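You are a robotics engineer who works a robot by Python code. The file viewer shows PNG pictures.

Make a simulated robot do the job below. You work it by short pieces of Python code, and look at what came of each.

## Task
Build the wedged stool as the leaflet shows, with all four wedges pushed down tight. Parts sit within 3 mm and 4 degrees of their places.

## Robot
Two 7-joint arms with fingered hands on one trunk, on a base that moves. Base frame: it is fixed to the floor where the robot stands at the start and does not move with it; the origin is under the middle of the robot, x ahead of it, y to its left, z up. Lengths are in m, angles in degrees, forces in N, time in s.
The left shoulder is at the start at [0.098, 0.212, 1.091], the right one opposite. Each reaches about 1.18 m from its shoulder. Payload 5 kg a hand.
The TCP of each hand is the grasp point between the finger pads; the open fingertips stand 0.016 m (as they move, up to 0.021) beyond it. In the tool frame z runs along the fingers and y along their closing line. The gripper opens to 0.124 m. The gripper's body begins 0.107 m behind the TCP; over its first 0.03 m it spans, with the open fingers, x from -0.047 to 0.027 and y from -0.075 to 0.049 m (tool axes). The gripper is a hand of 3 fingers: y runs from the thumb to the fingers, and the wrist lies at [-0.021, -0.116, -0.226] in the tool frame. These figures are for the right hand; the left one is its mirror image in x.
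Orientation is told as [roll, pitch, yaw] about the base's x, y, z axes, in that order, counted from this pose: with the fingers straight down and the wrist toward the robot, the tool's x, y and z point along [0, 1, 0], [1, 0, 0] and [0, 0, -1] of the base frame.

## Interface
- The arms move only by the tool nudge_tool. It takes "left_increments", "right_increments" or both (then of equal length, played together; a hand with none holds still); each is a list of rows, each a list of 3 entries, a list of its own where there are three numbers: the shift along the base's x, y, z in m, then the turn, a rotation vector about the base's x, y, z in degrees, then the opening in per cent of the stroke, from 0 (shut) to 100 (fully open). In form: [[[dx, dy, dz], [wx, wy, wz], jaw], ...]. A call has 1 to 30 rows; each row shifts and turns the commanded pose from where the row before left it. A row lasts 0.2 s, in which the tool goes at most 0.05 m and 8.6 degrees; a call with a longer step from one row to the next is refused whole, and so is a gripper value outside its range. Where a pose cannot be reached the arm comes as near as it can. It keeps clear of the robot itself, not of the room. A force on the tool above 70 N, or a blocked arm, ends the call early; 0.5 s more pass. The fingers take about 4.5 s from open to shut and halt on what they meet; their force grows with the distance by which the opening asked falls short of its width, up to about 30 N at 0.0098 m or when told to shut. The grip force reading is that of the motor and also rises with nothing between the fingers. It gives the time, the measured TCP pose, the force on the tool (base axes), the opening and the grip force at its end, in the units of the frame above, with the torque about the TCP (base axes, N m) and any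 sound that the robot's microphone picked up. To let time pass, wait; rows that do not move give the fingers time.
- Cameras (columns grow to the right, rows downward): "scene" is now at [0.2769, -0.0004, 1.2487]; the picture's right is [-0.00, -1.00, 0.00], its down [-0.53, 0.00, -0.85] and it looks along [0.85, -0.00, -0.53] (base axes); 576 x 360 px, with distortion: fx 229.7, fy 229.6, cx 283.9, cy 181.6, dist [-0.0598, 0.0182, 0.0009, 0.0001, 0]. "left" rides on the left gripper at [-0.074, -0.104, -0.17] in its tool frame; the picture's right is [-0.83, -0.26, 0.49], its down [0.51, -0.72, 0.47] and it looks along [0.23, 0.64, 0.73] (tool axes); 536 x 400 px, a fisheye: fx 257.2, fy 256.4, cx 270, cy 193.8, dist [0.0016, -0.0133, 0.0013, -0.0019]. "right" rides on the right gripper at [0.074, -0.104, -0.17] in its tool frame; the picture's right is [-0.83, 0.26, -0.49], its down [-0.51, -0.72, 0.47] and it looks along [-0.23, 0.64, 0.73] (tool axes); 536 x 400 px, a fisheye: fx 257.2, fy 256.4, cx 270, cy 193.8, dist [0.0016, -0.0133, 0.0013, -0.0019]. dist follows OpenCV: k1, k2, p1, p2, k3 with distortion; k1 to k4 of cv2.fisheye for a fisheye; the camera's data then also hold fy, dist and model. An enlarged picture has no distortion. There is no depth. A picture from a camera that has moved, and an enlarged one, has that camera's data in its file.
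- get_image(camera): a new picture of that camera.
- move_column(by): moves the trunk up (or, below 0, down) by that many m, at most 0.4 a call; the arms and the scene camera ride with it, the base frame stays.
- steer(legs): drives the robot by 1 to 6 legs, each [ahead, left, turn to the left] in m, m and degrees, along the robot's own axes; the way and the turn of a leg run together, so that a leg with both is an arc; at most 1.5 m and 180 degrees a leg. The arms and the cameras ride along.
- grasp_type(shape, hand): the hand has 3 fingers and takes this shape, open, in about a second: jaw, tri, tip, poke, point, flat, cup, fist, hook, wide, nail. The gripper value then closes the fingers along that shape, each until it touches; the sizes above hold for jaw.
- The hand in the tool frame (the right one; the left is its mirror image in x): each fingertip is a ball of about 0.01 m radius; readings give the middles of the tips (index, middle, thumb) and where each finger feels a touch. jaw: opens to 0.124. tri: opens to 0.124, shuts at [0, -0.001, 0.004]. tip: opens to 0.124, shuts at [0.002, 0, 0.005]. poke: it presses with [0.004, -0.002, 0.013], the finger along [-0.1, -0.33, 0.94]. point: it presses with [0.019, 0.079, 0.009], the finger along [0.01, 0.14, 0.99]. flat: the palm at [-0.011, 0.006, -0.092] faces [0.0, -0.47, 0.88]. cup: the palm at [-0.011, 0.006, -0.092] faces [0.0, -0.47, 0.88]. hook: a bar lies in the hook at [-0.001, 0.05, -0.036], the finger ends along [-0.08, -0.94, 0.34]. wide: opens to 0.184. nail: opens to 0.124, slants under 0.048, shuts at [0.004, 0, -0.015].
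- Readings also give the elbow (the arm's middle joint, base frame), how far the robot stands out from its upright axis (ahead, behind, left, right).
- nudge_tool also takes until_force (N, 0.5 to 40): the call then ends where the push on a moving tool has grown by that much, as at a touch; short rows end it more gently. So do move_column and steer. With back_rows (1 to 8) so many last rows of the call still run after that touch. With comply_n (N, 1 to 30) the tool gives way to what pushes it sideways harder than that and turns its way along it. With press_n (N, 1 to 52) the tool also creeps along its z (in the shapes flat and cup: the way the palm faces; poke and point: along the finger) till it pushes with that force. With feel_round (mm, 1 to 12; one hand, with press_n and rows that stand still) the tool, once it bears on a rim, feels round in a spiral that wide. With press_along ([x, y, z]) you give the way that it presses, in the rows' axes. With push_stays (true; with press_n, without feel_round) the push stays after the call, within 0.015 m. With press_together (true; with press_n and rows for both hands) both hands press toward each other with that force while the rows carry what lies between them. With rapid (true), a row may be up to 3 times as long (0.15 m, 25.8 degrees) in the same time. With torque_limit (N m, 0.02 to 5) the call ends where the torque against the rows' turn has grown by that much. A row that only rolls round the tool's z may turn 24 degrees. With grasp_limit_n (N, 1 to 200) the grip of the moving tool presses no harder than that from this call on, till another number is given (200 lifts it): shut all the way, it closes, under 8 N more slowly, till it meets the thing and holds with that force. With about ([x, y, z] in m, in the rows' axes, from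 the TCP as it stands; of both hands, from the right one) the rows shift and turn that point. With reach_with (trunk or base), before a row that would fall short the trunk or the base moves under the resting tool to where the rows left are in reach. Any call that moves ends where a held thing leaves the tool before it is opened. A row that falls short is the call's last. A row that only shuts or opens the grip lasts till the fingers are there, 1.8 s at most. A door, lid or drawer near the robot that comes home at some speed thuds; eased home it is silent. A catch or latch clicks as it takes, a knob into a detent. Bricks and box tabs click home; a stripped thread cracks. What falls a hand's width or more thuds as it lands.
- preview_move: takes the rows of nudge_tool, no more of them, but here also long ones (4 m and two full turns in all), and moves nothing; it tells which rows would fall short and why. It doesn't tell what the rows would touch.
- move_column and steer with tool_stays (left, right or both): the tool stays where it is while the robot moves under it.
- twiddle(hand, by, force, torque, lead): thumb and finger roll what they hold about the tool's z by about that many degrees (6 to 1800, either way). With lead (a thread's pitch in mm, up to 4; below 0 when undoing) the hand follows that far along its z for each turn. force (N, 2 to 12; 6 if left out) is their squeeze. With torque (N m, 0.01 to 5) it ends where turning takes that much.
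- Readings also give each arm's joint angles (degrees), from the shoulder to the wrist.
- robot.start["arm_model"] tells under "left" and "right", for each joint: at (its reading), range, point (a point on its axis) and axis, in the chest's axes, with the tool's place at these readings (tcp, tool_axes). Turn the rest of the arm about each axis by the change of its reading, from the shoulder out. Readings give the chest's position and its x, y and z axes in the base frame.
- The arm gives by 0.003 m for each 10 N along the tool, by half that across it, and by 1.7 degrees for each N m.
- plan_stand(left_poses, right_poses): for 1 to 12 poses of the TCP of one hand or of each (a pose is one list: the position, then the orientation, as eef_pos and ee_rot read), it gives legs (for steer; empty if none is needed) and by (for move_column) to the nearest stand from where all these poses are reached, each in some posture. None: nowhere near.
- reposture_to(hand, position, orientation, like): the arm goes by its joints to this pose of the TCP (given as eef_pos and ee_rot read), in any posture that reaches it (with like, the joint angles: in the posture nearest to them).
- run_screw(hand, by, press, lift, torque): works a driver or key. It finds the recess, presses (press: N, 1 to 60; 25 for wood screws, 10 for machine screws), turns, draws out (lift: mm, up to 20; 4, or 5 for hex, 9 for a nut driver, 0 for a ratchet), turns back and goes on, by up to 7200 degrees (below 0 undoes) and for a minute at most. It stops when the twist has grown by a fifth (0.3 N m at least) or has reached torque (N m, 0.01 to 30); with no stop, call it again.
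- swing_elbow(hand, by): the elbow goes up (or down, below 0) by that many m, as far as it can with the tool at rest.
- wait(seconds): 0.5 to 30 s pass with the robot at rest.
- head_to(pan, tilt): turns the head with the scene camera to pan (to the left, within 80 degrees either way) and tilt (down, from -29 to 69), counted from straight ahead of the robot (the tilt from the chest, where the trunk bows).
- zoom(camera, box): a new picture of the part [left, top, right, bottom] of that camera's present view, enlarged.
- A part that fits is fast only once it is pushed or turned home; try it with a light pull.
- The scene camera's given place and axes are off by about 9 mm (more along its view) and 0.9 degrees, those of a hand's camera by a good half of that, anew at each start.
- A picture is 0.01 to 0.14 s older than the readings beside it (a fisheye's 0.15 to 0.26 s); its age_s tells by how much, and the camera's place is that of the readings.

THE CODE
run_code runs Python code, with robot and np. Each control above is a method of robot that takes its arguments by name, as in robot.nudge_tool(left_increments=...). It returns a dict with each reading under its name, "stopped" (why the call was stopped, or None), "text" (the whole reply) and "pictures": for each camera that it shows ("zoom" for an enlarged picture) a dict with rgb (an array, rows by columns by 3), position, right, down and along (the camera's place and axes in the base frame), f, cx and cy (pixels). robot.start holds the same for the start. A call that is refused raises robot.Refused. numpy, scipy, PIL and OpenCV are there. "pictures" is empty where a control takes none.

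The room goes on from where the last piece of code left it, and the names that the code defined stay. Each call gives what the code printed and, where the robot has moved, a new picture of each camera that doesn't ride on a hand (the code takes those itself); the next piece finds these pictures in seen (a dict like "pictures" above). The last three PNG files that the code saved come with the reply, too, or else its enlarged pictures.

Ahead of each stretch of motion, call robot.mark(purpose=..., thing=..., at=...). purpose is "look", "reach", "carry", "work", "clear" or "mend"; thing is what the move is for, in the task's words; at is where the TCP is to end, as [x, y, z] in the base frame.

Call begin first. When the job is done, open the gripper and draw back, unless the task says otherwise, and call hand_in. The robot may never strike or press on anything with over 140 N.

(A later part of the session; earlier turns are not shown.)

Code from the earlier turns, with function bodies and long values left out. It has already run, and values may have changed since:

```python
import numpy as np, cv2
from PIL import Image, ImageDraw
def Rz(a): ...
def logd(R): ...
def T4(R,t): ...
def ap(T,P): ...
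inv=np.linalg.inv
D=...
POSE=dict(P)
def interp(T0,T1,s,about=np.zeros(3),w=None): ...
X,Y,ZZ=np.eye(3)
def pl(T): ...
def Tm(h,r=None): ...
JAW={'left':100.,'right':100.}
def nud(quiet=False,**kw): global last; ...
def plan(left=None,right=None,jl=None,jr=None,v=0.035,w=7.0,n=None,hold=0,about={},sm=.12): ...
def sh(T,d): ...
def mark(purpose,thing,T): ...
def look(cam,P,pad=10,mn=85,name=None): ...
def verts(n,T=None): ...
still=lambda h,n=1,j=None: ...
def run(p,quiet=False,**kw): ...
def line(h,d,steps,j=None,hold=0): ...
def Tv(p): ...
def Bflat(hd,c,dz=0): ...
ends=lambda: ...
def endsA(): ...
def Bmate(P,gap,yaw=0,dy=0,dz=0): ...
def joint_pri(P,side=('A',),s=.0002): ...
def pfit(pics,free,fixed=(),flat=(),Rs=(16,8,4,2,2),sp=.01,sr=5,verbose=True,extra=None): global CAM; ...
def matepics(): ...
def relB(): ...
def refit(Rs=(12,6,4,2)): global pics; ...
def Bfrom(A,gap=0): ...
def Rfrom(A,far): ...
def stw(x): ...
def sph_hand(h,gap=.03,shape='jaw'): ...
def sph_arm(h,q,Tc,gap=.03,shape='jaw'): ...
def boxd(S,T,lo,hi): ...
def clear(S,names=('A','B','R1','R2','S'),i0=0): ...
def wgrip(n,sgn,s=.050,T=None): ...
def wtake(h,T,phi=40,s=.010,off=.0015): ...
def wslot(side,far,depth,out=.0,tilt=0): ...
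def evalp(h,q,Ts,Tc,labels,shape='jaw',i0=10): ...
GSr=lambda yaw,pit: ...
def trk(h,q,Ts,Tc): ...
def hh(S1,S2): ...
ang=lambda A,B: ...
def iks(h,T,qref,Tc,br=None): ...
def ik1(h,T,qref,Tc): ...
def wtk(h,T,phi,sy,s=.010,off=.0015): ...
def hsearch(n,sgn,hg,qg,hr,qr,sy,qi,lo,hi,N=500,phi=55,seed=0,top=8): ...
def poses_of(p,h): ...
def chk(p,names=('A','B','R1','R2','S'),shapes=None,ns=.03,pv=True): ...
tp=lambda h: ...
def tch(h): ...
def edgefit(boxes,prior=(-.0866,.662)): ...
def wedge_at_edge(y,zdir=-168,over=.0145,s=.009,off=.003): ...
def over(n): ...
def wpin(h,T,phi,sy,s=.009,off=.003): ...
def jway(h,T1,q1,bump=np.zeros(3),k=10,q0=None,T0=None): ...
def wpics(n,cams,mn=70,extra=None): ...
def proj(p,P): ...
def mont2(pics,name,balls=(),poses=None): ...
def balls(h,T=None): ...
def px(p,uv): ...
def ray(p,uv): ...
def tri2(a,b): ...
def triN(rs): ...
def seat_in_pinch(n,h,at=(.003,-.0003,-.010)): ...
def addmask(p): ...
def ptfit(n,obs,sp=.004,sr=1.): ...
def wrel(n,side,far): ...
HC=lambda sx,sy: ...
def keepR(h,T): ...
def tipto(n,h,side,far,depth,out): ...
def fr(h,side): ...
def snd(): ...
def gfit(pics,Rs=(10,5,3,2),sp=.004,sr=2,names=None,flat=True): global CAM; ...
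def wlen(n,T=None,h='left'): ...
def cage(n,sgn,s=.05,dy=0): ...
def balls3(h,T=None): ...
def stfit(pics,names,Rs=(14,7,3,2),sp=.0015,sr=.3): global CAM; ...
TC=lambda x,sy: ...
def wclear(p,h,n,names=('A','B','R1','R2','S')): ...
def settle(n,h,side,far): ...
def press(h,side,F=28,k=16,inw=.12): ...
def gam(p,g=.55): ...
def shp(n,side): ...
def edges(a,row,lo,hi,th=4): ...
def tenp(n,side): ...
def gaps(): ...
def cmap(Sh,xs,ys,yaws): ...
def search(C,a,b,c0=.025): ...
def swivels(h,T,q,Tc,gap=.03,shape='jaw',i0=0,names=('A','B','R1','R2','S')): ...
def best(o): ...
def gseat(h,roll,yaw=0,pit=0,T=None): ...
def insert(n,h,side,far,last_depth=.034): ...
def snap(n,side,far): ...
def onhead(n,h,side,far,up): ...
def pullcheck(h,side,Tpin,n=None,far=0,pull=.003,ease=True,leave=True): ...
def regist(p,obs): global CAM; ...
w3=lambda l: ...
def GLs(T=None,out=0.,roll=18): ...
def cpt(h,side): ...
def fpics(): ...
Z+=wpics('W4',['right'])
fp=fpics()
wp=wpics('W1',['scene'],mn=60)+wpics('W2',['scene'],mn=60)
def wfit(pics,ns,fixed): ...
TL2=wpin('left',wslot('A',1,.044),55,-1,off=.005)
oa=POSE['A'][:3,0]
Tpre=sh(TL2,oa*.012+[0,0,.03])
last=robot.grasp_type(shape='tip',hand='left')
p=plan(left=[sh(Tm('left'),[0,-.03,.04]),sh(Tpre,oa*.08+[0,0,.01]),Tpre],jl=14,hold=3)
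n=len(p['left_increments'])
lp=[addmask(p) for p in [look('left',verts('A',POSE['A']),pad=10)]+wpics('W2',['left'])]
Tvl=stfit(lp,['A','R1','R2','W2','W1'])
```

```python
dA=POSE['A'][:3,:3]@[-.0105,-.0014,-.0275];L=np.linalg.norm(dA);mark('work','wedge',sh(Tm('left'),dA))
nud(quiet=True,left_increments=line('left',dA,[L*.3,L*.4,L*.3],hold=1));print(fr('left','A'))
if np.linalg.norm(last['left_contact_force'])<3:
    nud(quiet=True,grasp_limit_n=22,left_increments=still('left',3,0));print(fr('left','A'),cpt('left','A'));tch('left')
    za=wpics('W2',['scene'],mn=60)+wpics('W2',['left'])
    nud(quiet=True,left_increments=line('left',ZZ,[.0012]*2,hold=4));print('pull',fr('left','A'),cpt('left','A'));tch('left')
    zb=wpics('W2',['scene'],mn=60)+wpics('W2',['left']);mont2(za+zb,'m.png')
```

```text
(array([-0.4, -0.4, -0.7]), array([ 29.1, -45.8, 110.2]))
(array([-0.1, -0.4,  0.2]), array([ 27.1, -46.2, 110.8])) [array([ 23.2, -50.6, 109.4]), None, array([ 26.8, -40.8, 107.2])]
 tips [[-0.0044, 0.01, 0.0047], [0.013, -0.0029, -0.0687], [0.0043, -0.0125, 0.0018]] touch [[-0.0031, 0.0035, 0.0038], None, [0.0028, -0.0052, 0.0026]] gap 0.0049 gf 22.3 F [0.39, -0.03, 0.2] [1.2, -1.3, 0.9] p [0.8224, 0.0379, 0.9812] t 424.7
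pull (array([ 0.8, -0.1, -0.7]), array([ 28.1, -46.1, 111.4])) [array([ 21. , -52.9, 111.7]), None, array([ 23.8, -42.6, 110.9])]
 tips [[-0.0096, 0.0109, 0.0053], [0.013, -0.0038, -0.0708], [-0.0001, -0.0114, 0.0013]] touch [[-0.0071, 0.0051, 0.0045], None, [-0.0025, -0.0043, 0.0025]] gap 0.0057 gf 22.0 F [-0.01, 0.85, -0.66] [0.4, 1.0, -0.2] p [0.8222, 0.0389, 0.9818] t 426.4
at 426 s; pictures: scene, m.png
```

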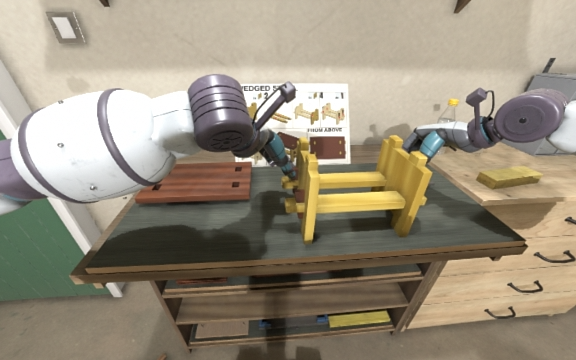

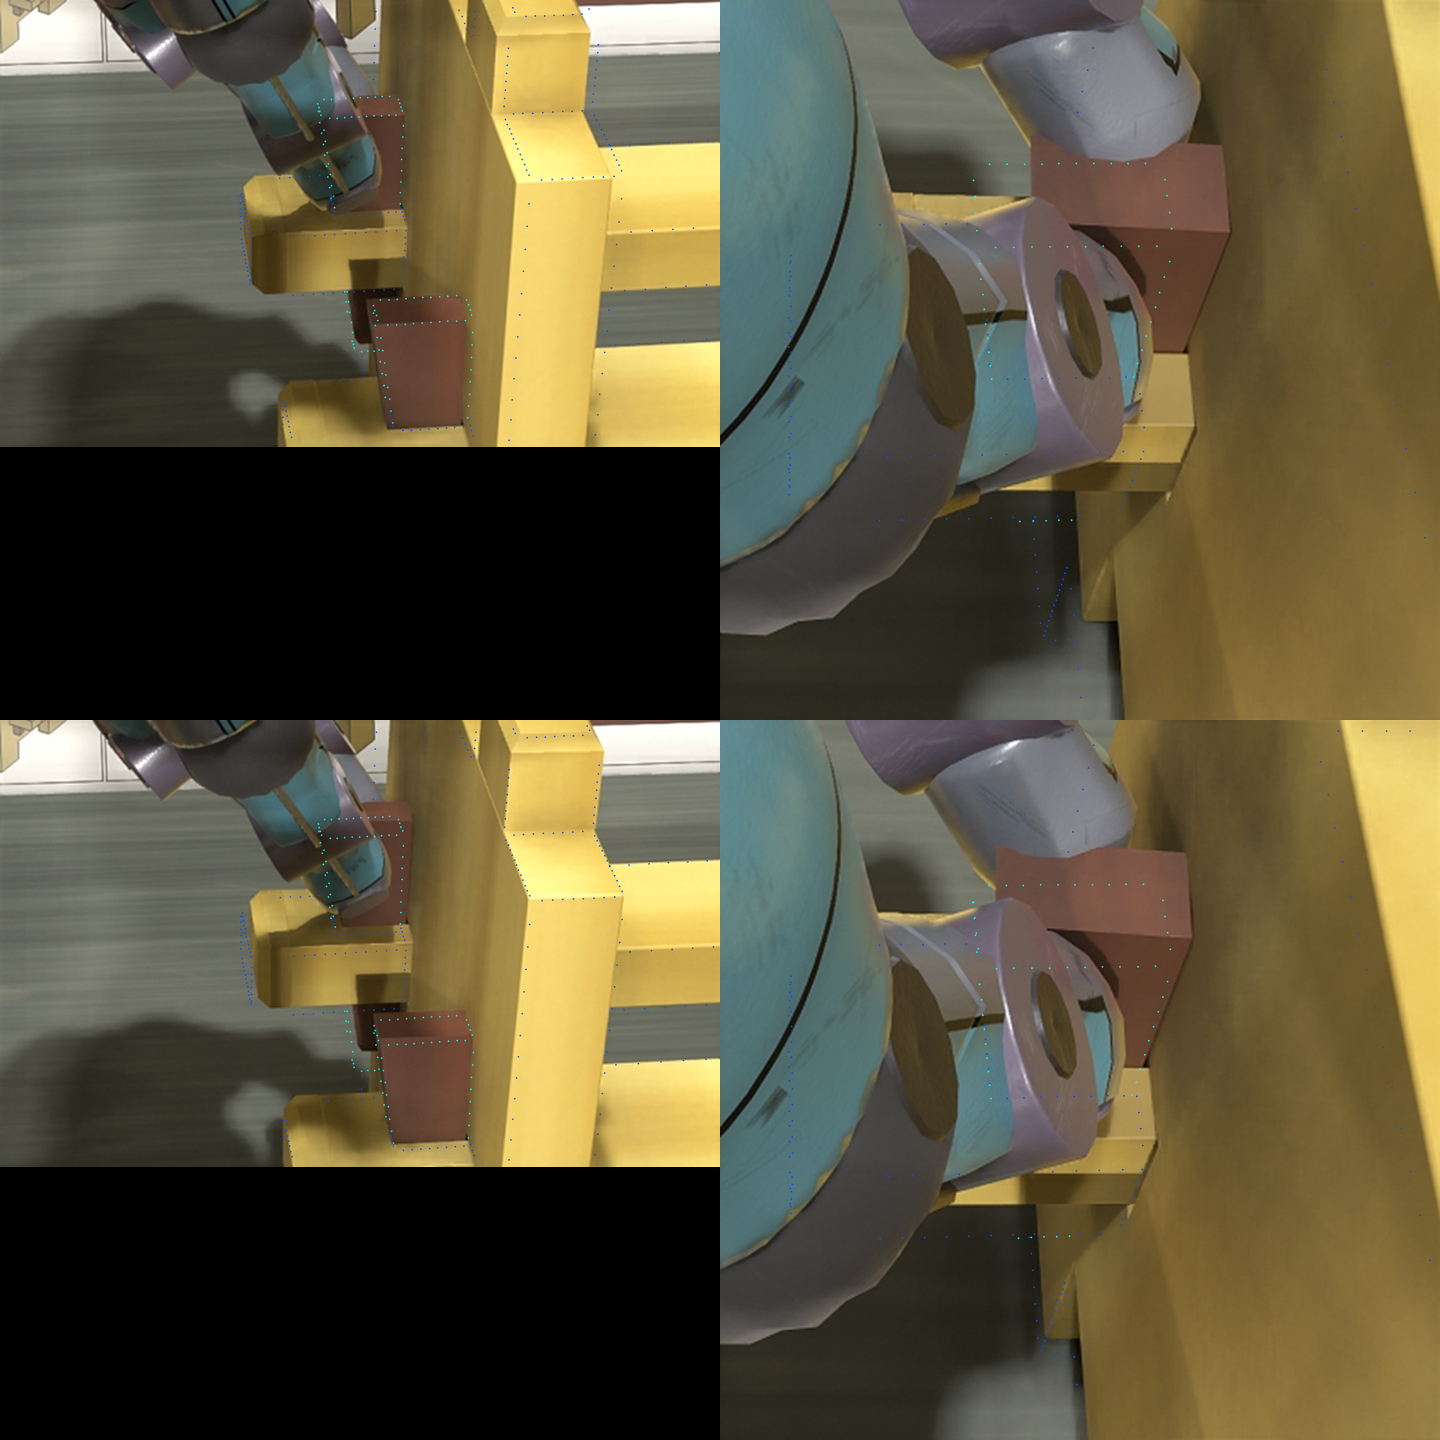

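```python
fp=fpics();rp=[addmask(p) for p in wpics('W4',['right'])+[look('right',np.r_[verts('B',POSE['B']),verts('R2',POSE['R2'])],pad=10)]];lp=[addmask(look('left',np.r_[verts('A',POSE['A']),verts('R2',POSE['R2'])],pad=10))]
gfit(fp+rp+lp)
pfit(fp+rp+lp,['A','B','R1','R2'],Rs=(5,3,2,2),sp=.002,sr=1.5);gaps()
print(logd((inv(POSE['R1'])@POSE['A'])[:3,:3]),logd((inv(POSE['R1'])@POSE['B']@T4(Rz(180),[0,0,0]))[:3,:3]))
mont2([Z[-1]]+rp+lp+fp[:2],'m.png')
```

```text
fit: s/A 242/255 0.66 s/B 98/117 0.34 s/R1 123/138 0.54 s/R2 120/140 0.24 s/A 60/67 0.71 s/B 248/274 0.38 s/R1 80/80 0.43 s/R2 100/104 0.15 s/A 188/199 0.80 s/B 192/213 0.46 s/R1 118/138 0.52 s/R2 143/162 0.25 r/B 25/49 0.62 r/A 186/207 0.55 r/B 207/252 0.29 r/R1 73/88 0.54 r/R2 87/95 0.19 l/A 250/261 0.38 l/B 179/201 0.35 l/R1 75/85 0.35 l/R2 97/111 0.14
frame moved [-0.9 -1.7  0. ] [ 0.   -0.   -1.43]
fit: s/A 237/256 0.30 s/B 99/116 0.24 s/R1 119/138 0.27 s/R2 122/140 0.20 s/A 63/72 0.32 s/B 248/273 0.34 s/R1 80/80 0.23 s/R2 100/104 0.23 s/A 186/199 0.32 s/B 194/212 0.41 s/R1 116/138 0.30 s/R2 142/162 0.25 r/B 26/49 0.44 r/A 185/207 0.29 r/B 205/252 0.25 r/R1 76/89 0.15 r/R2 89/95 0.14 l/A 252/261 0.24 l/B 176/201 0.39 l/R1 74/86 0.06 l/R2 98/113 0.10
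A moved mm [-0.8  0.9  0.5] deg [ 0.66 -0.04  0.01] sd [0.2 0.2 0.1] [0.03 0.04 0.03]
B moved mm [-0.3  1.1 -0. ] deg [ 0.22  0.01 -0.05] sd [0.2 0.2 0.2] [0.03 0.03 0.03]
R1 moved mm [0.2 1.  0.6] deg [ 0.38 -0.38  0.12] sd [0.2 0.2 0.2] [0.07 0.14 0.08]
R2 moved mm [-0.4  1.1  0.4] deg [ 0.19 -0.49  0.08] sd [0.2 0.2 0.2] [0.04 0.12 0.03]
  st left [0.1 0.6 0.2] [-0.09  0.03  0.08]
  st right [ 0.4 -0.4 -0.2] [ 0.05  0.01 -0.05]
  st scene [-0.1 -0.  -0. ] [ 0.01 -0.03  0.  ]
R1 A gap at corners [0.96 0.75 1.07 0.87] across,up 0.36 0.08
R1 B gap at corners [0.44 0.32 0.32 0.2 ] across,up 0.59 -0.7
R2 A gap at corners [0.8  0.54 0.85 0.59] across,up -0.31 -0.08
R2 B gap at corners [0.57 0.5  0.52 0.45] across,up -0.23 -0.31
side spacing at tenons, feet [218.61 218.58 221.97 221.95]
[ 0.4962 -0.6708 -0.1521] [ 0.5481  0.4013 -0.1611]
at 426 s; pictures: m.png
```

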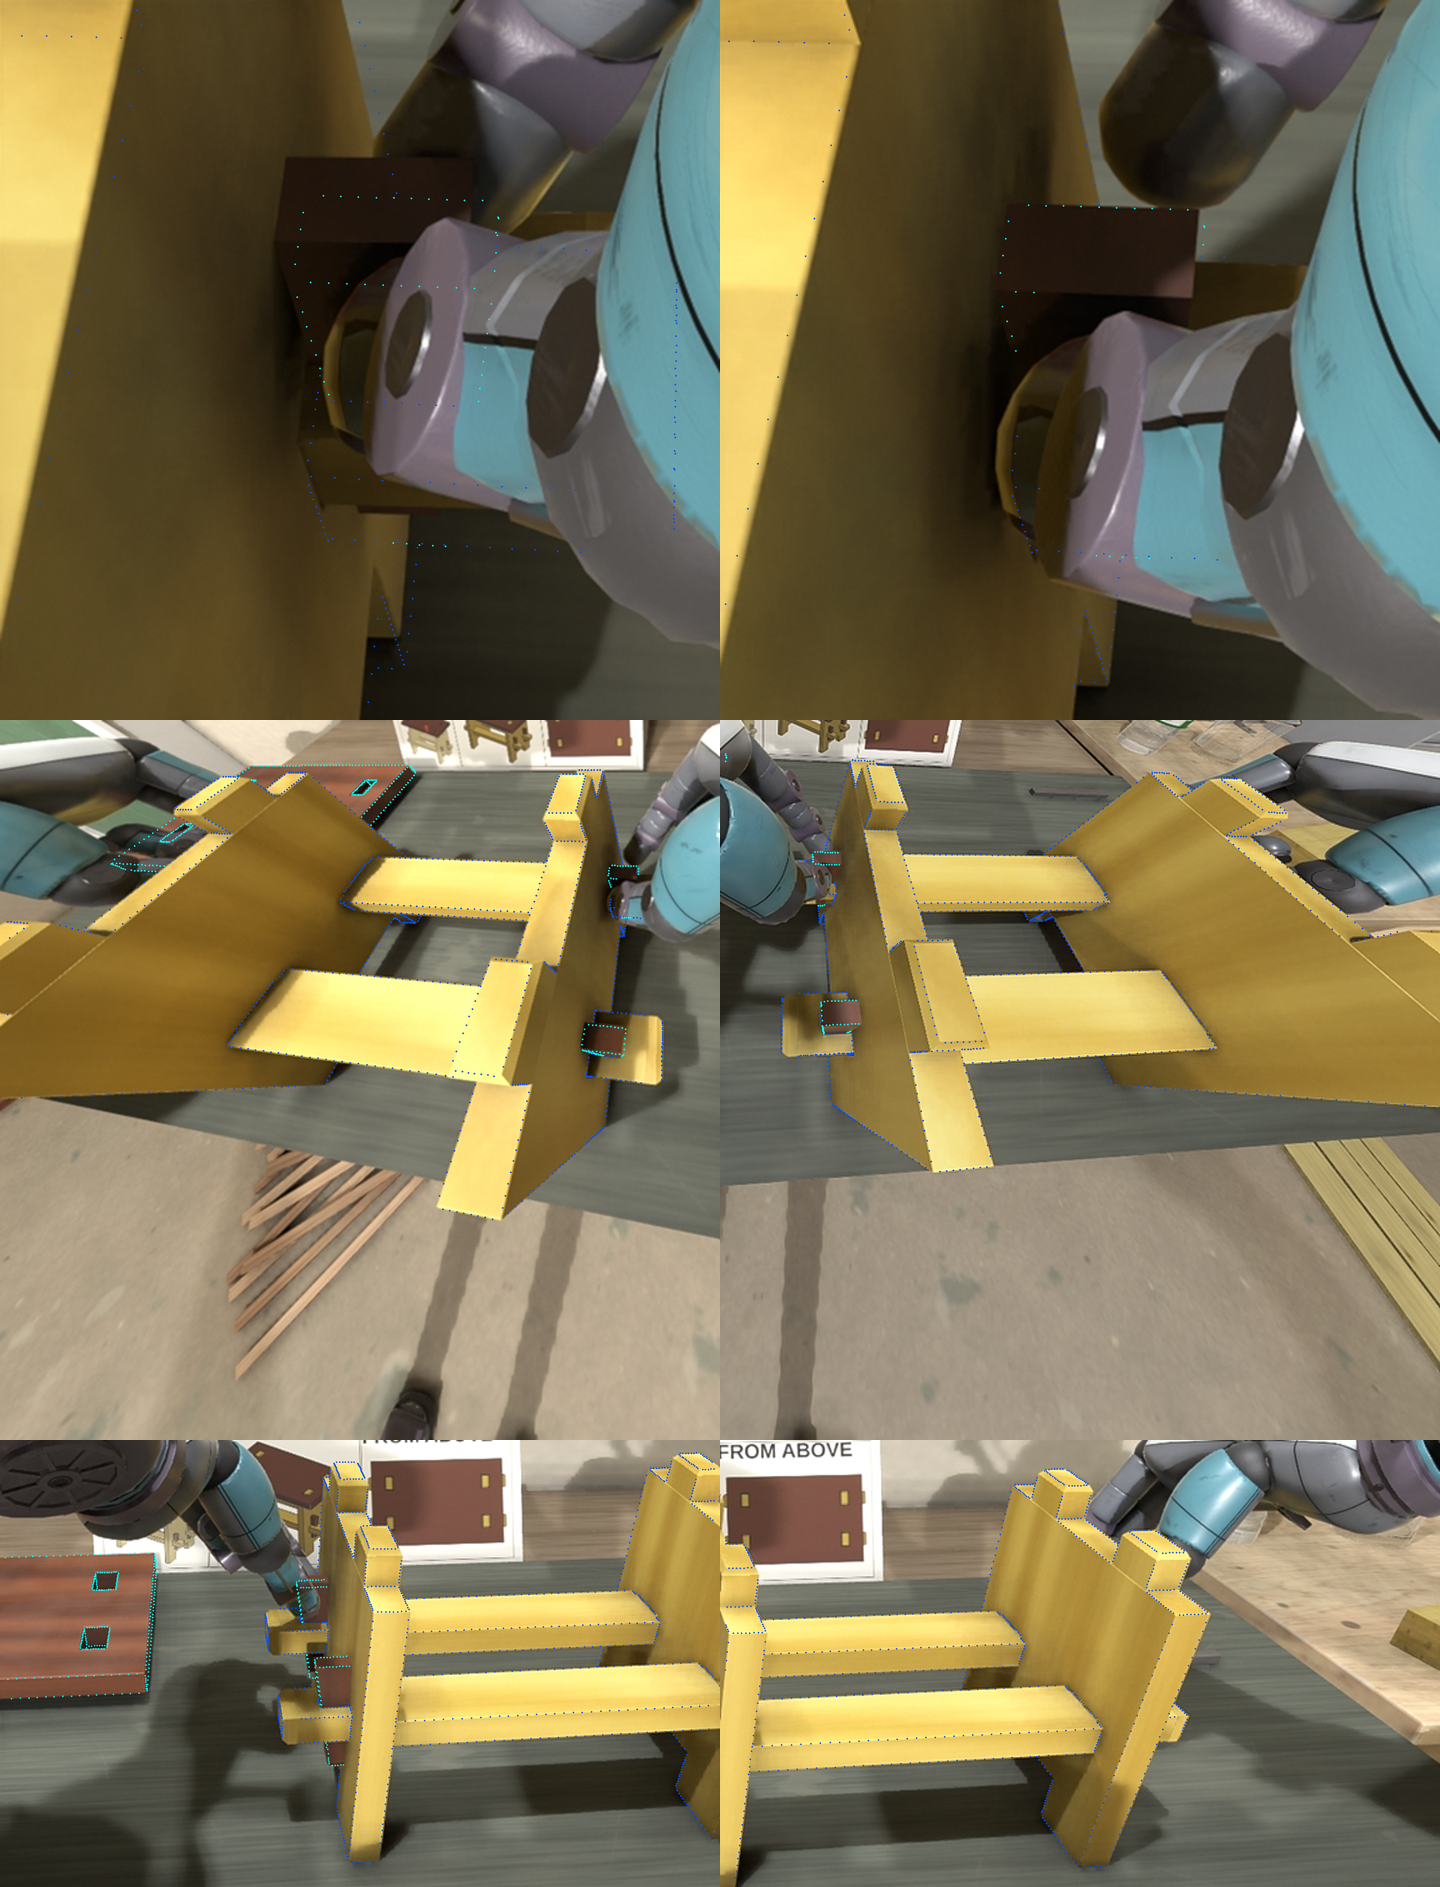

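```python
Tvl=Tv(lp[0]);print((ap(inv(POSE['A']),Tvl[:3,3])*1000).round(1),fr('left','A'))
tgt=ap(POSE['A'],[.028,-.0445,.1068]);dA=tgt-.5*(Tvl[:3,3]+Tm('left')[:3,3]);print(dA);L=np.linalg.norm(dA);mark('work','wedge',tgt)
nud(quiet=True,grasp_limit_n=10,left_increments=still('left',1,12)+line('left',dA,[L*.5,L*.5],12,hold=2));print(fr('left','A'));tch('left')
fp=fpics();lp=[addmask(p) for p in [look('left',verts('A',POSE['A']),pad=10)]+wpics('W2',['left'])];gfit(fp+lp);Tvl=Tv(lp[0]);print((ap(inv(POSE['A']),Tvl[:3,3])*1000).round(1),[(ap(inv(POSE['A']),c)*1000).round(1) for c,r in balls3('left',Tvl)][::2])
mont2(lp[1:]+wpics('W2',['scene'],mn=60),'m.png',balls3('left',Tvl))
```

```text
[ 30.9 -43.5 109.1] (array([ 0.8, -0.1, -0.7]), array([ 30. , -44.5, 110.4]))
[ 0.0008 -0.0023 -0.003 ]
(array([ 0. ,  0.5, -0.1]), array([ 29. , -43. , 106.7]))
 tips [[-0.0022, 0.0174, 0.0048], [0.0129, -0.0054, -0.0571], [0.0002, -0.0171, 0.0029]] touch None gap 0.0151 gf 0.1 F [-0.53, -0.01, -0.08] [1.2, 0.8, 0.2] p [0.8209, 0.0378, 0.978] t 428.4
fit: s/A 237/256 0.37 s/B 98/116 0.29 s/R1 114/138 0.25 s/R2 122/140 0.14 s/A 57/63 0.24 s/B 254/273 0.40 s/R1 80/80 0.24 s/R2 100/104 0.17 s/A 187/199 0.41 s/B 194/216 0.53 s/R1 109/138 0.30 s/R2 145/162 0.25 l/A 234/251 0.35 l/B 47/65 0.31 l/R1 79/84 0.15 l/R2 93/97 0.17 l/A 35/47 0.63
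frame moved [-0.1  0.3 -0. ] [ 0.   -0.    0.01]
[ 27.1 -43.1 107.5] [array([ 26.6, -61. , 104.4]), array([ 21.7, -26.7, 105.5])]
at 428 s; pictures: scene, m.png
```

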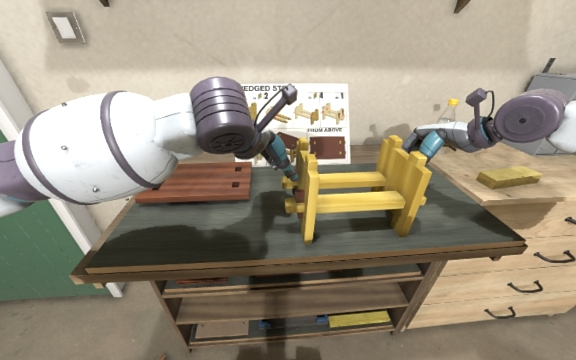

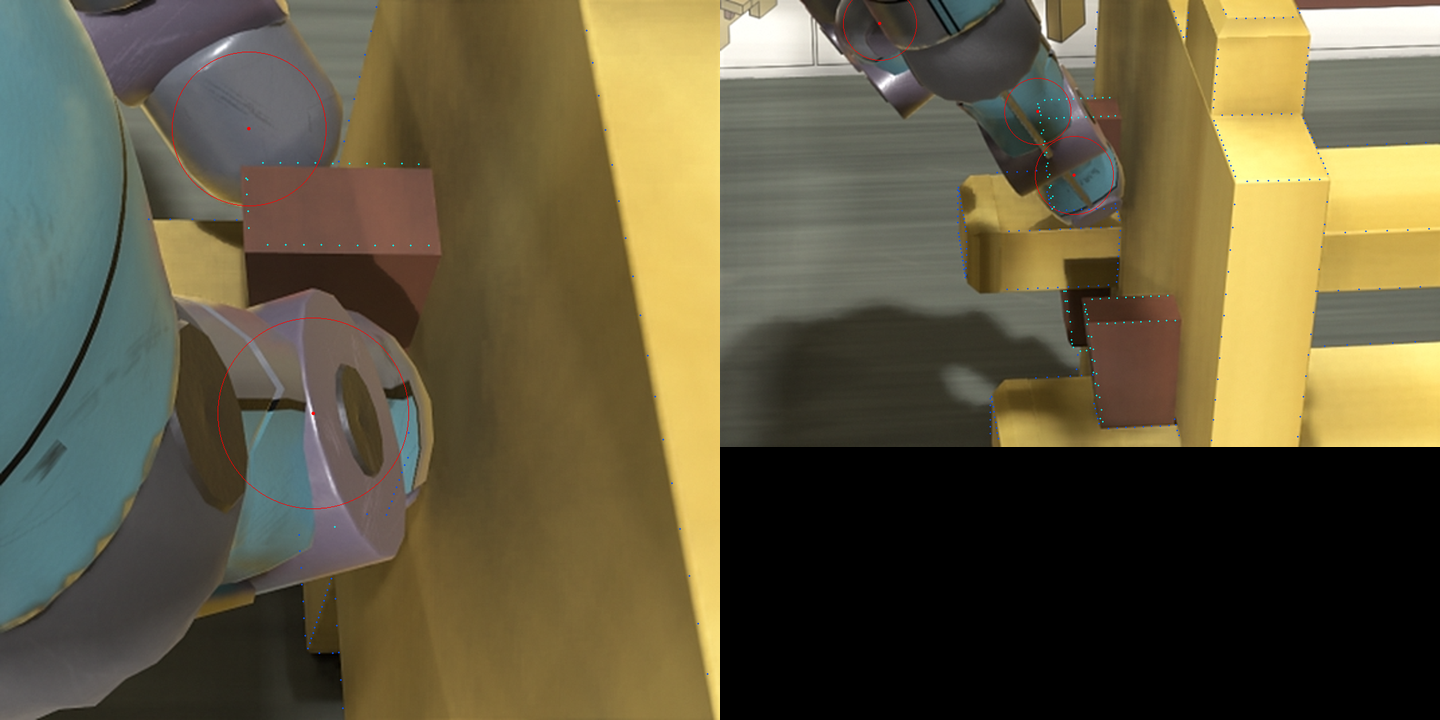

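```python
oa=POSE['A'][:3,0];fa=-POSE['A'][:3,1]
nud(quiet=True,grasp_limit_n=10,left_increments=line('left',fa+oa*.3,[.0008],0)+still('left',2,0));print(fr('left','A'),cpt('left','A'));tch('left')
tp_=last['left_fingertips']
if abs(tp_[0][0]-tp_[2][0])<.006:
    nud(quiet=True,left_increments=line('left',ZZ,[.004,.008,.004])+line('left',-ZZ,[.005,.008,.004,.002],hold=2));print(fr('left','A'),cpt('left','A'));tch('left')
mont2(wpics('W2',['left'])+wpics('W2',['scene'],mn=60),'m.png')
```

```text
(array([-0. , -0.2, -0.2]), array([ 27.5, -44.5, 107.7])) [array([ 24.2, -51. , 104.5]), None, array([ 23. , -39.7, 105.4])]
 tips [[-0.002, 0.012, 0.0049], [0.0131, -0.0051, -0.0666], [-0.0001, -0.0127, 0.0023]] touch [[-0.002, 0.0056, 0.0052], None, [-0.0012, -0.0057, 0.0039]] gap 0.0051 gf 9.8 F [0.2, -0.01, -0.21] [-0.6, -1.0, -0.7] p [0.8224, 0.0368, 0.979] t 430.0
(array([ 0.1, -0.1,  2.4]), array([ 27.8, -45.7, 106.1])) [array([ 24.2, -51.7, 103. ]), None, array([ 23.3, -41.7, 104.5])]
 tips [[-0.002, 0.012, 0.0049], [0.0134, -0.0028, -0.0713], [-0.0001, -0.0127, 0.0023]] touch [[-0.0022, 0.0051, 0.0053], None, [-0.0018, -0.0049, 0.0034]] gap 0.0051 gf 10.4 F [0.09, 0.08, 2.38] [0.4, 0.3, 3.1] p [0.8235, 0.0372, 0.9774] t 431.9
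at 432 s; pictures: scene, m.png
```

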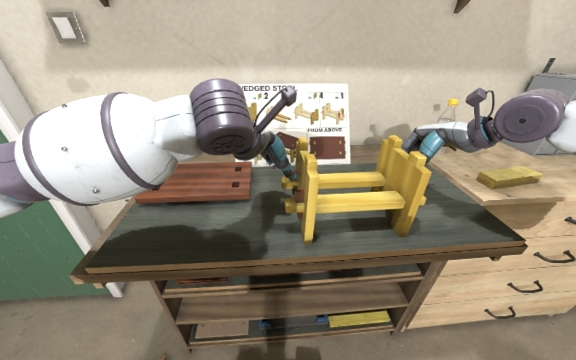

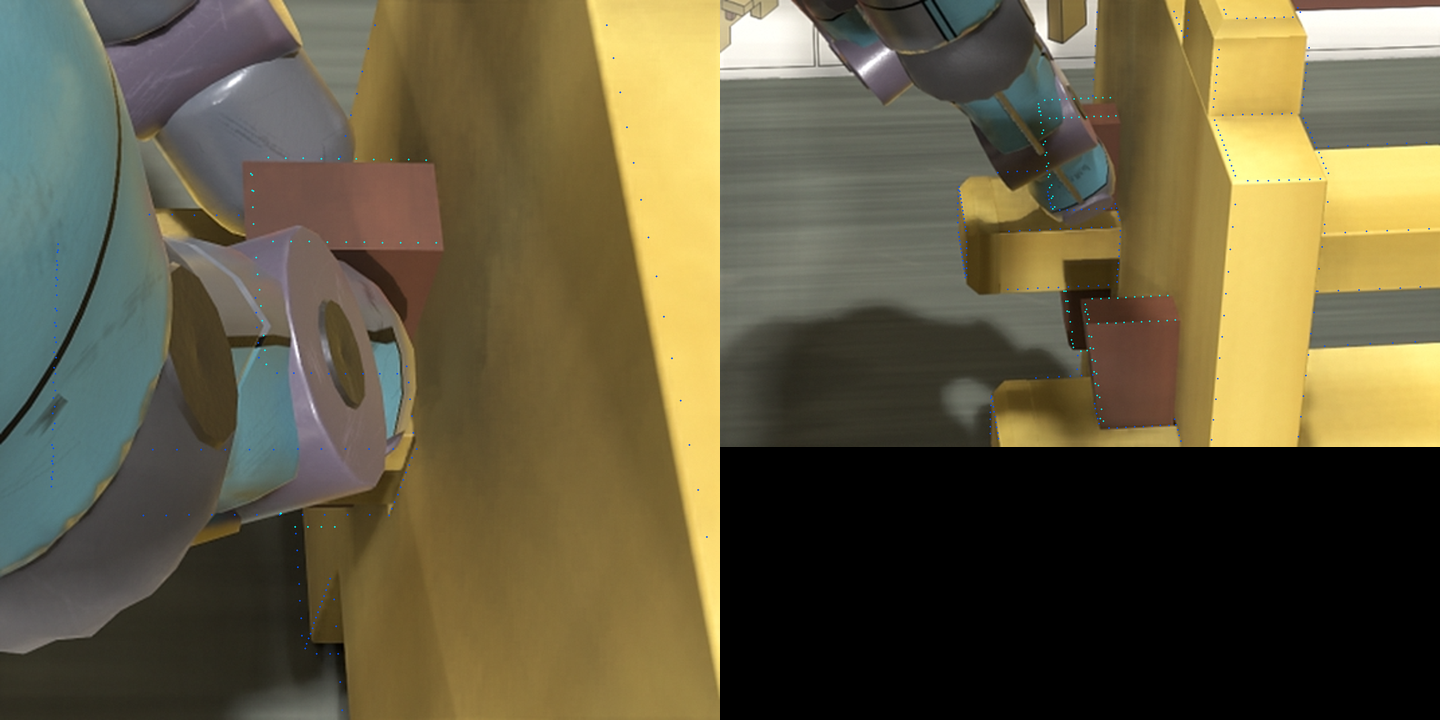

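```python
def tipsnap(n='W2',far=1): return look('scene',ap(wslot('A',far,.044),[[0,0,-.03],[0,0,-.075]]),pad=2,mn=48)
S2=[tipsnap()];S4=wpics('W4',['right'])
for g,st in ((20,[.002,.004]),(24,[.003,.003]),(30,[.003,.003])):
    nud(quiet=True,grasp_limit_n=g,left_increments=line('left',-ZZ-oa*.06,st,hold=2));print(fr('left','A'),cpt('left','A'));tch('left');snd();S2.append(tipsnap());S4+=wpics('W4',['right'])
    tp_=last['left_fingertips']
    if abs(tp_[0][0]-tp_[2][0])>.007: break
def strip(ps,name,w=480):
    ims=[Image.fromarray(p['rgb']) for p in ps];ims=[i.resize((w,int(i.height*w/i.width)),Image.LANCZOS) for i in ims];M=Image.new('RGB',(w*len(ims),max(i.height for i in ims)))
    for j,i in enumerate(ims):M.paste(i,(w*j,0))
    M.save(name)
strip(S2,'s2.png');strip(S4,'s4.png',400)
```

```text
(array([ 1.1, -1.3, 11.8]), array([ 27.9, -43.9, 105.3])) [array([ 24.8, -49.8, 102.2]), None, array([ 23.5, -39.8, 103.5])]
 tips [[-0.0024, 0.0106, 0.0045], [0.0134, -0.0028, -0.0713], [0.0006, -0.0116, 0.0029]] touch [[-0.0018, 0.0051, 0.0049], None, [-0.0016, -0.0049, 0.0036]] gap 0.0051 gf 19.8 F [1.21, 1.02, 11.83] [1.6, 0.8, 11.8] p [0.8217, 0.0372, 0.9766] t 433.0
(array([ 2.7,  0.6, 15.4]), array([ 28.3, -43.4, 100.4])) [array([ 24.2, -49.7,  98.3]), None, array([ 23.6, -39.2,  98.8])]
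 tips [[-0.0032, 0.0115, 0.0048], [0.0134, -0.0028, -0.0713], [-0.0011, -0.0126, 0.0029]] touch [[-0.0032, 0.0052, 0.0048], None, [-0.0019, -0.0051, 0.0035]] gap 0.0051 gf 23.8 F [-0.91, 2.4, 15.4] [0.2, 1.7, 15.0] p [0.8212, 0.0376, 0.9717] t 433.9
(array([ 1.6, -1.6, 24.3]), array([ 28.3, -43.3, 100.3])) [array([ 25.9, -50.6,  95.9]), None, array([ 22.8, -39.1,  98.7])]
 tips [[-0.003, 0.0107, 0.0051], [0.0134, -0.0028, -0.0713], [0.0001, -0.012, 0.0035]] touch [[-0.0007, 0.0066, 0.0058], None, [-0.0026, -0.0053, 0.004]] gap 0.0046 gf 30.1 F [1.41, 1.29, 24.31] [0.9, 1.2, 24.8] p [0.8211, 0.0376, 0.9716] t 434.8
at 435 s; pictures: scene, s2.png, s4.png
```

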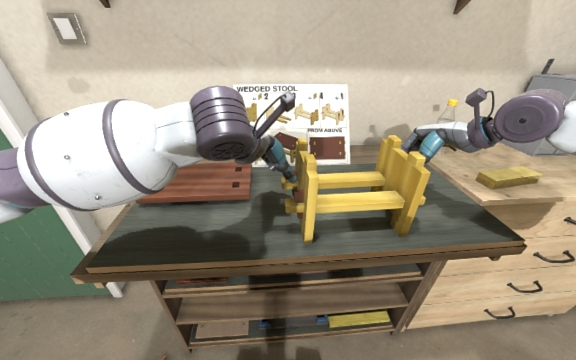

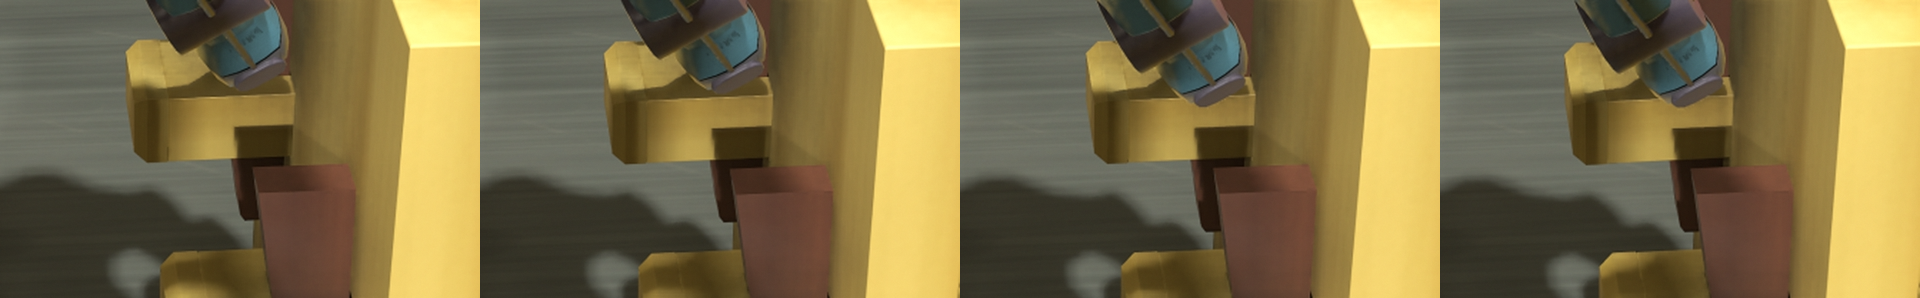

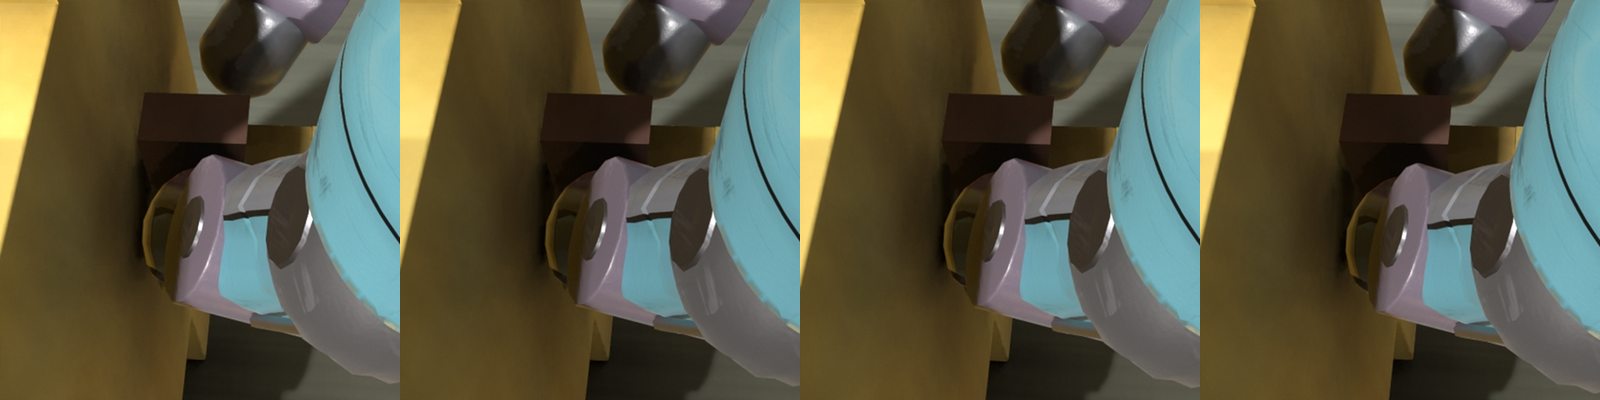

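```python
F=last['left_mean force'][2];up=F/1550
nud(quiet=True,grasp_limit_n=20,left_increments=line('left',ZZ+oa*.05,[up*.25,up*.45,up*.3],hold=3));print(fr('left','A'),cpt('left','A'));tch('left');S2.append(tipsnap())
F=last['left_mean force'][2];up=(F+2.3)/1400
if up>.0004:
    nud(quiet=True,grasp_limit_n=12,left_increments=line('left',ZZ,[up/2]*2,hold=4));print('pull',fr('left','A'),cpt('left','A'));tch('left');S2.append(tipsnap())
strip([S2[0]]+S2[-3:],'s2.png')
```

```text
(array([ 1.8, -1.5, -2.3]), array([ 26.7, -43.8, 102. ])) [array([ 17.8, -49.7, 103.2]), None, array([ 23.5, -40.1,  99.3])]
 tips [[-0.0097, 0.0105, 0.0065], [0.0134, -0.0028, -0.0713], [0.0023, -0.0118, 0.0031]] touch [[-0.0089, 0.0037, 0.0048], None, [-0.0002, -0.0042, 0.0036]] gap 0.0037 gf 20.4 F [1.32, 1.99, -2.23] [0.6, 1.2, -2.5] p [0.8217, 0.036, 0.9733] t 436.5
at 436 s; pictures: scene, s2.png
```

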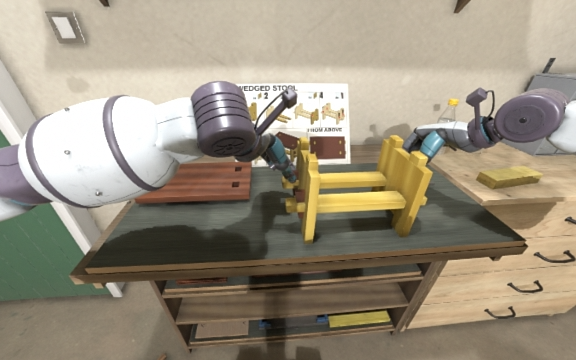

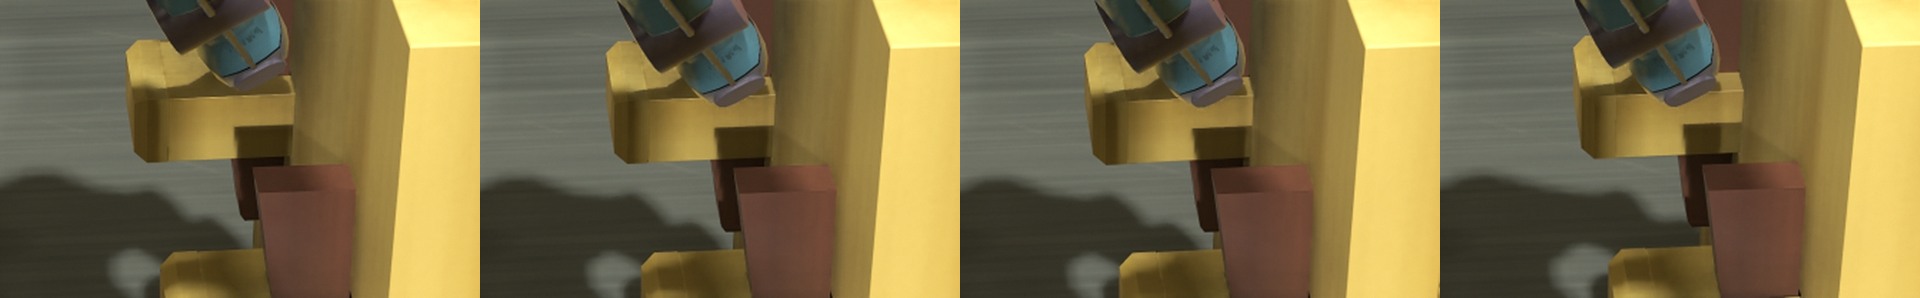

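```python
mark('clear','wedge',sh(Tm('left'),[0,0,-.001]))
nud(quiet=True,grasp_limit_n=10,left_increments=line('left',-ZZ+oa*.7,[.0018],14));tch('left');tch('right');S2.append(tipsnap())
fp=fpics();gfit(fp);oa=POSE['A'][:3,0];o=POSE['B'][:3,0];fa=-POSE['A'][:3,1];fw=POSE['B'][:3,1]
print(fr('left','A'),fr('right','B'))
TL1=wpin('left',wslot('A',0,.044),55,-1,off=.005);TR3=wpin('right',wslot('B',0,.044),55,1,off=.005)
print(pl(TL1),pl(TR3),(ap(inv(POSE['B']),TR3[:3,3])*1000).round(1))
def hop(T0,T1,o): return [sh(T0,o*.005+[0,0,.036]),sh(interp(T0,T1,.5),o*.008+[0,0,.043]),sh(T1,o*.005+[0,0,.034]),sh(T1,o*.003+[0,0,.018])]
p=plan(left=hop(Tm('left'),TL1,oa),right=hop(Tm('right'),TR3,o),jl=14,jr=14,v=.02,hold=3,sm=.08);chk(p)
for (T,j),(U,_) in zip(poses_of(p,'left'),poses_of(p,'right')): print([(ap(inv(POSE['A']),c)*1000).round(0) for c,r in balls3('left',T)][::2],[(ap(inv(POSE['B']),c)*1000).round(0) for c,r in balls3('right',U)][::2])
strip(S2[-3:],'s2.png')
```

```text
tips [[-0.01, 0.0116, 0.0058], [0.0134, -0.0028, -0.0713], [0.003, -0.014, 0.003]] touch [[-0.0085, 0.004, 0.005], None, [-0.0004, -0.0044, 0.0046]] gap 0.0054 gf 0.0 F None [-0.3, 1.0, 0.2] p [0.8215, 0.0364, 0.973] t 437.2
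 tips [[0.0016, 0.0193, 0.0055], [-0.0131, -0.0047, -0.0579], [0.0004, -0.0192, 0.0041]] touch [None, None, [0.0045, -0.0213, 0.014]] gap 0.0171 gf 0.2 F None [0.0, -1.7, -0.3] p [0.8546, -0.2347, 0.9748] t 437.2
fit: s/A 237/256 0.50 s/B 97/111 0.50 s/R1 108/138 0.25 s/R2 122/140 0.21 s/A 59/69 0.30 s/B 253/273 0.40 s/R1 79/80 0.24 s/R2 99/104 0.18 s/A 188/200 0.58 s/B 193/214 0.50 s/R1 108/138 0.35 s/R2 142/162 0.28
frame moved [ 0.2 -0.9  0. ] [-0.   -0.   -0.07]
(array([1. , 0.2, 0.2]), array([ 28.1, -43.3, 101.7])) (array([ 1.7, -0.2, -0.3]), array([ 24.8,  49.5, 104.4]))
[0.733377225987506, 0.02703423403458934, 0.9783863421740279, -34.42865915284059, 1.120602720172343, 17.592606316901552] [0.7604648490772462, -0.24652527564920887, 0.9775592297779053, 35.32443895172004, 1.3624189506665711, -6.394486308922652] [ 27.5 -45.3 107.3]
left clear (0.003, 'A', 10, 0) err 0.000 margin 11 q [122.  44. -73. 133.  53. -84. 117.] gap 0.017
right clear (-0.0, 'B', 10, 0) err 0.000 margin 22 q [133.  83. -87. 122.  89. -50.  61.] gap 0.017
hands (0.24, 10, 10, 0) rows 13
13 rows; preview: every row is in reach
left fingertips at the last pose, as now bent (base frame): [[0.752, 0.025, 0.996], [0.716, 0.078, 1.046], [0.718, 0.026, 0.993]]
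right fingertips at the last pose, as now bent (base frame): [[0.78, -0.247, 0.992], [0.753, -0.293, 1.034], [0.742, -0.245, 0.992]]
[array([ 20., -57., 107.]), array([ 26., -29., 102.])] [array([ 24.,  69., 105.]), array([ 20.,  31., 107.])]
[array([ 22., -57., 120.]), array([ 28., -29., 115.])] [array([ 26.,  69., 119.]), array([ 21.,  31., 120.])]
[array([ 25., -55., 136.]), array([ 31., -27., 131.])] [array([ 29.,  66., 134.]), array([ 24.,  27., 136.])]
[array([ 26., -40., 142.]), array([ 32., -13., 138.])] [array([ 31.,  50., 140.]), array([ 26.,  12., 141.])]
[array([ 27., -23., 146.]), array([ 33.,   5., 141.])] [array([ 32.,  31., 143.]), array([ 27.,  -7., 144.])]
[array([ 27.,  -5., 147.]), array([ 33.,  23., 142.])] [array([ 33.,  13., 143.]), array([ 27., -25., 145.])]
[array([ 26.,  13., 145.]), array([ 32.,  41., 140.])] [array([ 33.,  -6., 140.]), array([ 27., -44., 142.])]
[array([ 24.,  28., 140.]), array([ 31.,  56., 135.])] [array([ 32., -22., 136.]), array([ 26., -60., 137.])]
[array([ 23.,  31., 130.]), array([ 29.,  59., 125.])] [array([ 31., -25., 125.]), array([ 24., -63., 127.])]
[array([ 22.,  32., 126.]), array([ 29.,  59., 121.])] [array([ 30., -26., 121.]), array([ 24., -64., 123.])]
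[array([ 22.,  32., 126.]), array([ 29.,  59., 121.])] [array([ 30., -26., 121.]), array([ 24., -64., 123.])]
[array([ 22.,  32., 126.]), array([ 29.,  59., 121.])] [array([ 30., -26., 121.]), array([ 24., -64., 123.])]
[array([ 22.,  32., 126.]), array([ 29.,  59., 121.])] [array([ 30., -26., 121.]), array([ 24., -64., 123.])]
at 437 s; pictures: scene, s2.png
```

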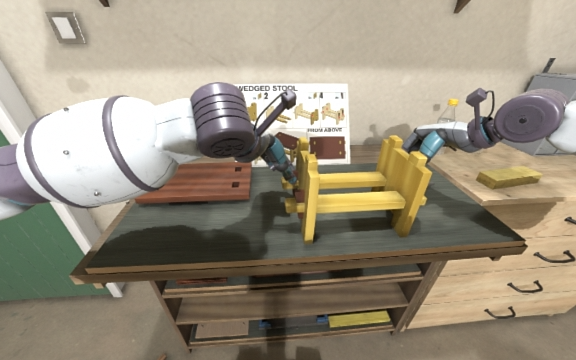

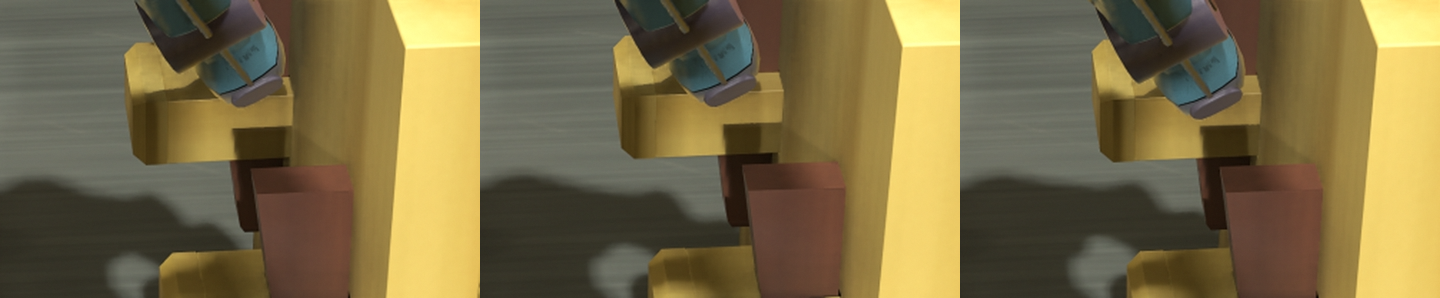

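```python
mark('reach','wedge',TL1)
hr=hop(Tm('right'),TR3,o);hr=[sh(Tm('right'),o*.003+[0,0,.005])]+[sh(hr[0],o*.003)]+hr[1:]
p=plan(left=hop(Tm('left'),TL1,oa),right=hr,jl=14,jr=14,v=.02,hold=3,sm=.08);run(p,quiet=True);tch('left');tch('right')
fp=fpics();lp=[addmask(p) for p in [look('left',verts('A',POSE['A']),pad=10)]+wpics('W1',['left'])+wpics('W2',['left'])];rp=[addmask(p) for p in [look('right',verts('B',POSE['B']),pad=10)]+wpics('W3',['right'])+wpics('W4',['right'])]
gfit(fp+lp+rp);pfit(fp+lp+rp,['A','B','R1','R2'],Rs=(4,2,2),sp=.002,sr=1.5,verbose=False);gaps()
for n,s,f,dd in [('W1','A',0,.044),('W2','A',1,.046),('W3','B',0,.044),('W4','B',1,.046)]: POSE[n]=wslot(s,f,dd)
wp=wpics('W1',['scene'],mn=60)+wpics('W2',['scene'],mn=60)
wfit(lp[1:]+wp,['W1','W2'],['A','R1','R2']);wfit(rp[1:],['W3','W4'],['B','R1','R2'])
Tvl=Tv(lp[0]);Tvr=Tv(rp[0]);print((ap(inv(POSE['A']),Tvl[:3,3])*1000).round(1),fr('left','A'),(ap(inv(POSE['B']),Tvr[:3,3])*1000).round(1),fr('right','B'))
mont2(lp[1:]+rp[1:]+wp,'m.png')
```

```text
tips [[-0.002, 0.0173, 0.005], [0.0133, -0.0039, -0.0574], [-0.0004, -0.0195, 0.0022]] touch None gap 0.0183 gf 0.1 F [0.27, 0.51, 0.35] [0.5, 0.4, 0.4] p [0.7357, 0.0313, 0.9965] t 440.2
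 tips [[0.0016, 0.0193, 0.0055], [-0.0131, -0.0047, -0.0579], [0.0004, -0.0195, 0.0034]] touch None gap 0.0173 gf 0.0 F [0.59, 0.08, -0.4] [-0.5, 0.1, -0.4] p [0.761, -0.2489, 0.9951] t 440.2
fit: s/A 227/256 0.60 s/B 100/116 0.50 s/R1 87/138 0.23 s/R2 119/140 0.22 s/A 54/63 0.40 s/B 245/273 0.42 s/R1 79/80 0.25 s/R2 100/104 0.18 s/A 168/199 0.71 s/B 195/216 0.55 s/R1 86/138 0.28 s/R2 140/162 0.32 l/A 252/287 0.46 l/B 31/42 0.59 l/R1 72/117 0.38 l/R2 38/69 0.20 l/A 56/90 1.22 l/R2 4/20 0.63 l/A 35/77 0.40 l/R1 14/58 0.81 r/A 18/39 0.57 r/B 230/291 0.38 r/R1 60/114 0.29 r/R2 41/65 0.38 r/B 45/91 0.51 r/B 45/82 0.38 r/R1 6/54 0.36
frame moved [-0.1  0.4 -0. ] [-0.   -0.   -0.03]
A moved mm [ 0.6 -0.3 -0.3] deg [-0.67 -0.1   0.01] sd [0.2 0.2 0.2] [0.02 0.04 0.03]
B moved mm [ 0.3 -0.3 -0.1] deg [-0.3   0.14  0.17] sd [0.2 0.2 0.2] [0.03 0.03 0.03]
R1 moved mm [ 0.7 -0.2 -0.6] deg [-0.28  0.11 -0.05] sd [0.3 0.2 0.2] [0.11 0.12 0.11]
R2 moved mm [ 0.8 -0.4 -0.5] deg [-0.14  0.01 -0.08] sd [0.2 0.2 0.2] [0.07 0.12 0.07]
R1 A gap at corners [0.65 0.57 0.71 0.63] across,up 0.54 -0.88
R1 B gap at corners [0.33 0.21 0.38 0.25] across,up 0.97 -0.52
R2 A gap at corners [0.75 0.65 0.73 0.63] across,up -0.68 -0.68
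R2 B gap at corners [0.46 0.34 0.58 0.47] across,up -0.7 -0.54
side spacing at tenons, feet [219.02 219.24 221.16 221.38]
W1 moved mm [-0.  -0.1  0.5] deg [-0.4   2.23 -0.  ] sd [0.1 0.1 0.1] [0.12 0.13 0.28]
W2 moved mm [-0.  -0.1 -1.6] deg [ 0.24 -1.14  0.14] sd [0.1 0.1 0.2] [0.1  0.34 0.24]
W1 tip (out,across,up) mm [ -0.2   1.4 -43.4] head [ 0.1 -1.4 27.1] rot [ 2.3  0.2 -0. ]
W2 tip (out,across,up) mm [ -0.   -0.7 -47.6] head [-0.2  0.7 22.9] rot [-1.2 -0.1  0.1]
W3 moved mm [-0.   0.1  0.7] deg [ 0.36  0.59 -0.02] sd [0.1 0.6 1.9] [1.04 1.98 0.29]
W4 moved mm [-0.   0.1  0.7] deg [-0.06  0.5  -0.05] sd [0.1 0.1 0.2] [0.11 0.17 0.27]
W3 tip (out,across,up) mm [ -0.3  -0.3 -43.3] head [ 0.2  0.3 27.3] rot [-0.6  0.4 -0. ]
W4 tip (out,across,up) mm [ -0.   -0.3 -45.3] head [-0.1  0.3 25.2] rot [-0.5 -0.  -0. ]
[ 30.8  43.1 125. ] (array([ 0.5, -0.3,  0.3]), array([ 31.3,  43. , 125.9])) [ 28.9 -44.9 124.7] (array([-0. ,  0.6, -0.4]), array([ 30.1, -45.3, 124.7]))
at 440 s; pictures: scene, m.png
```

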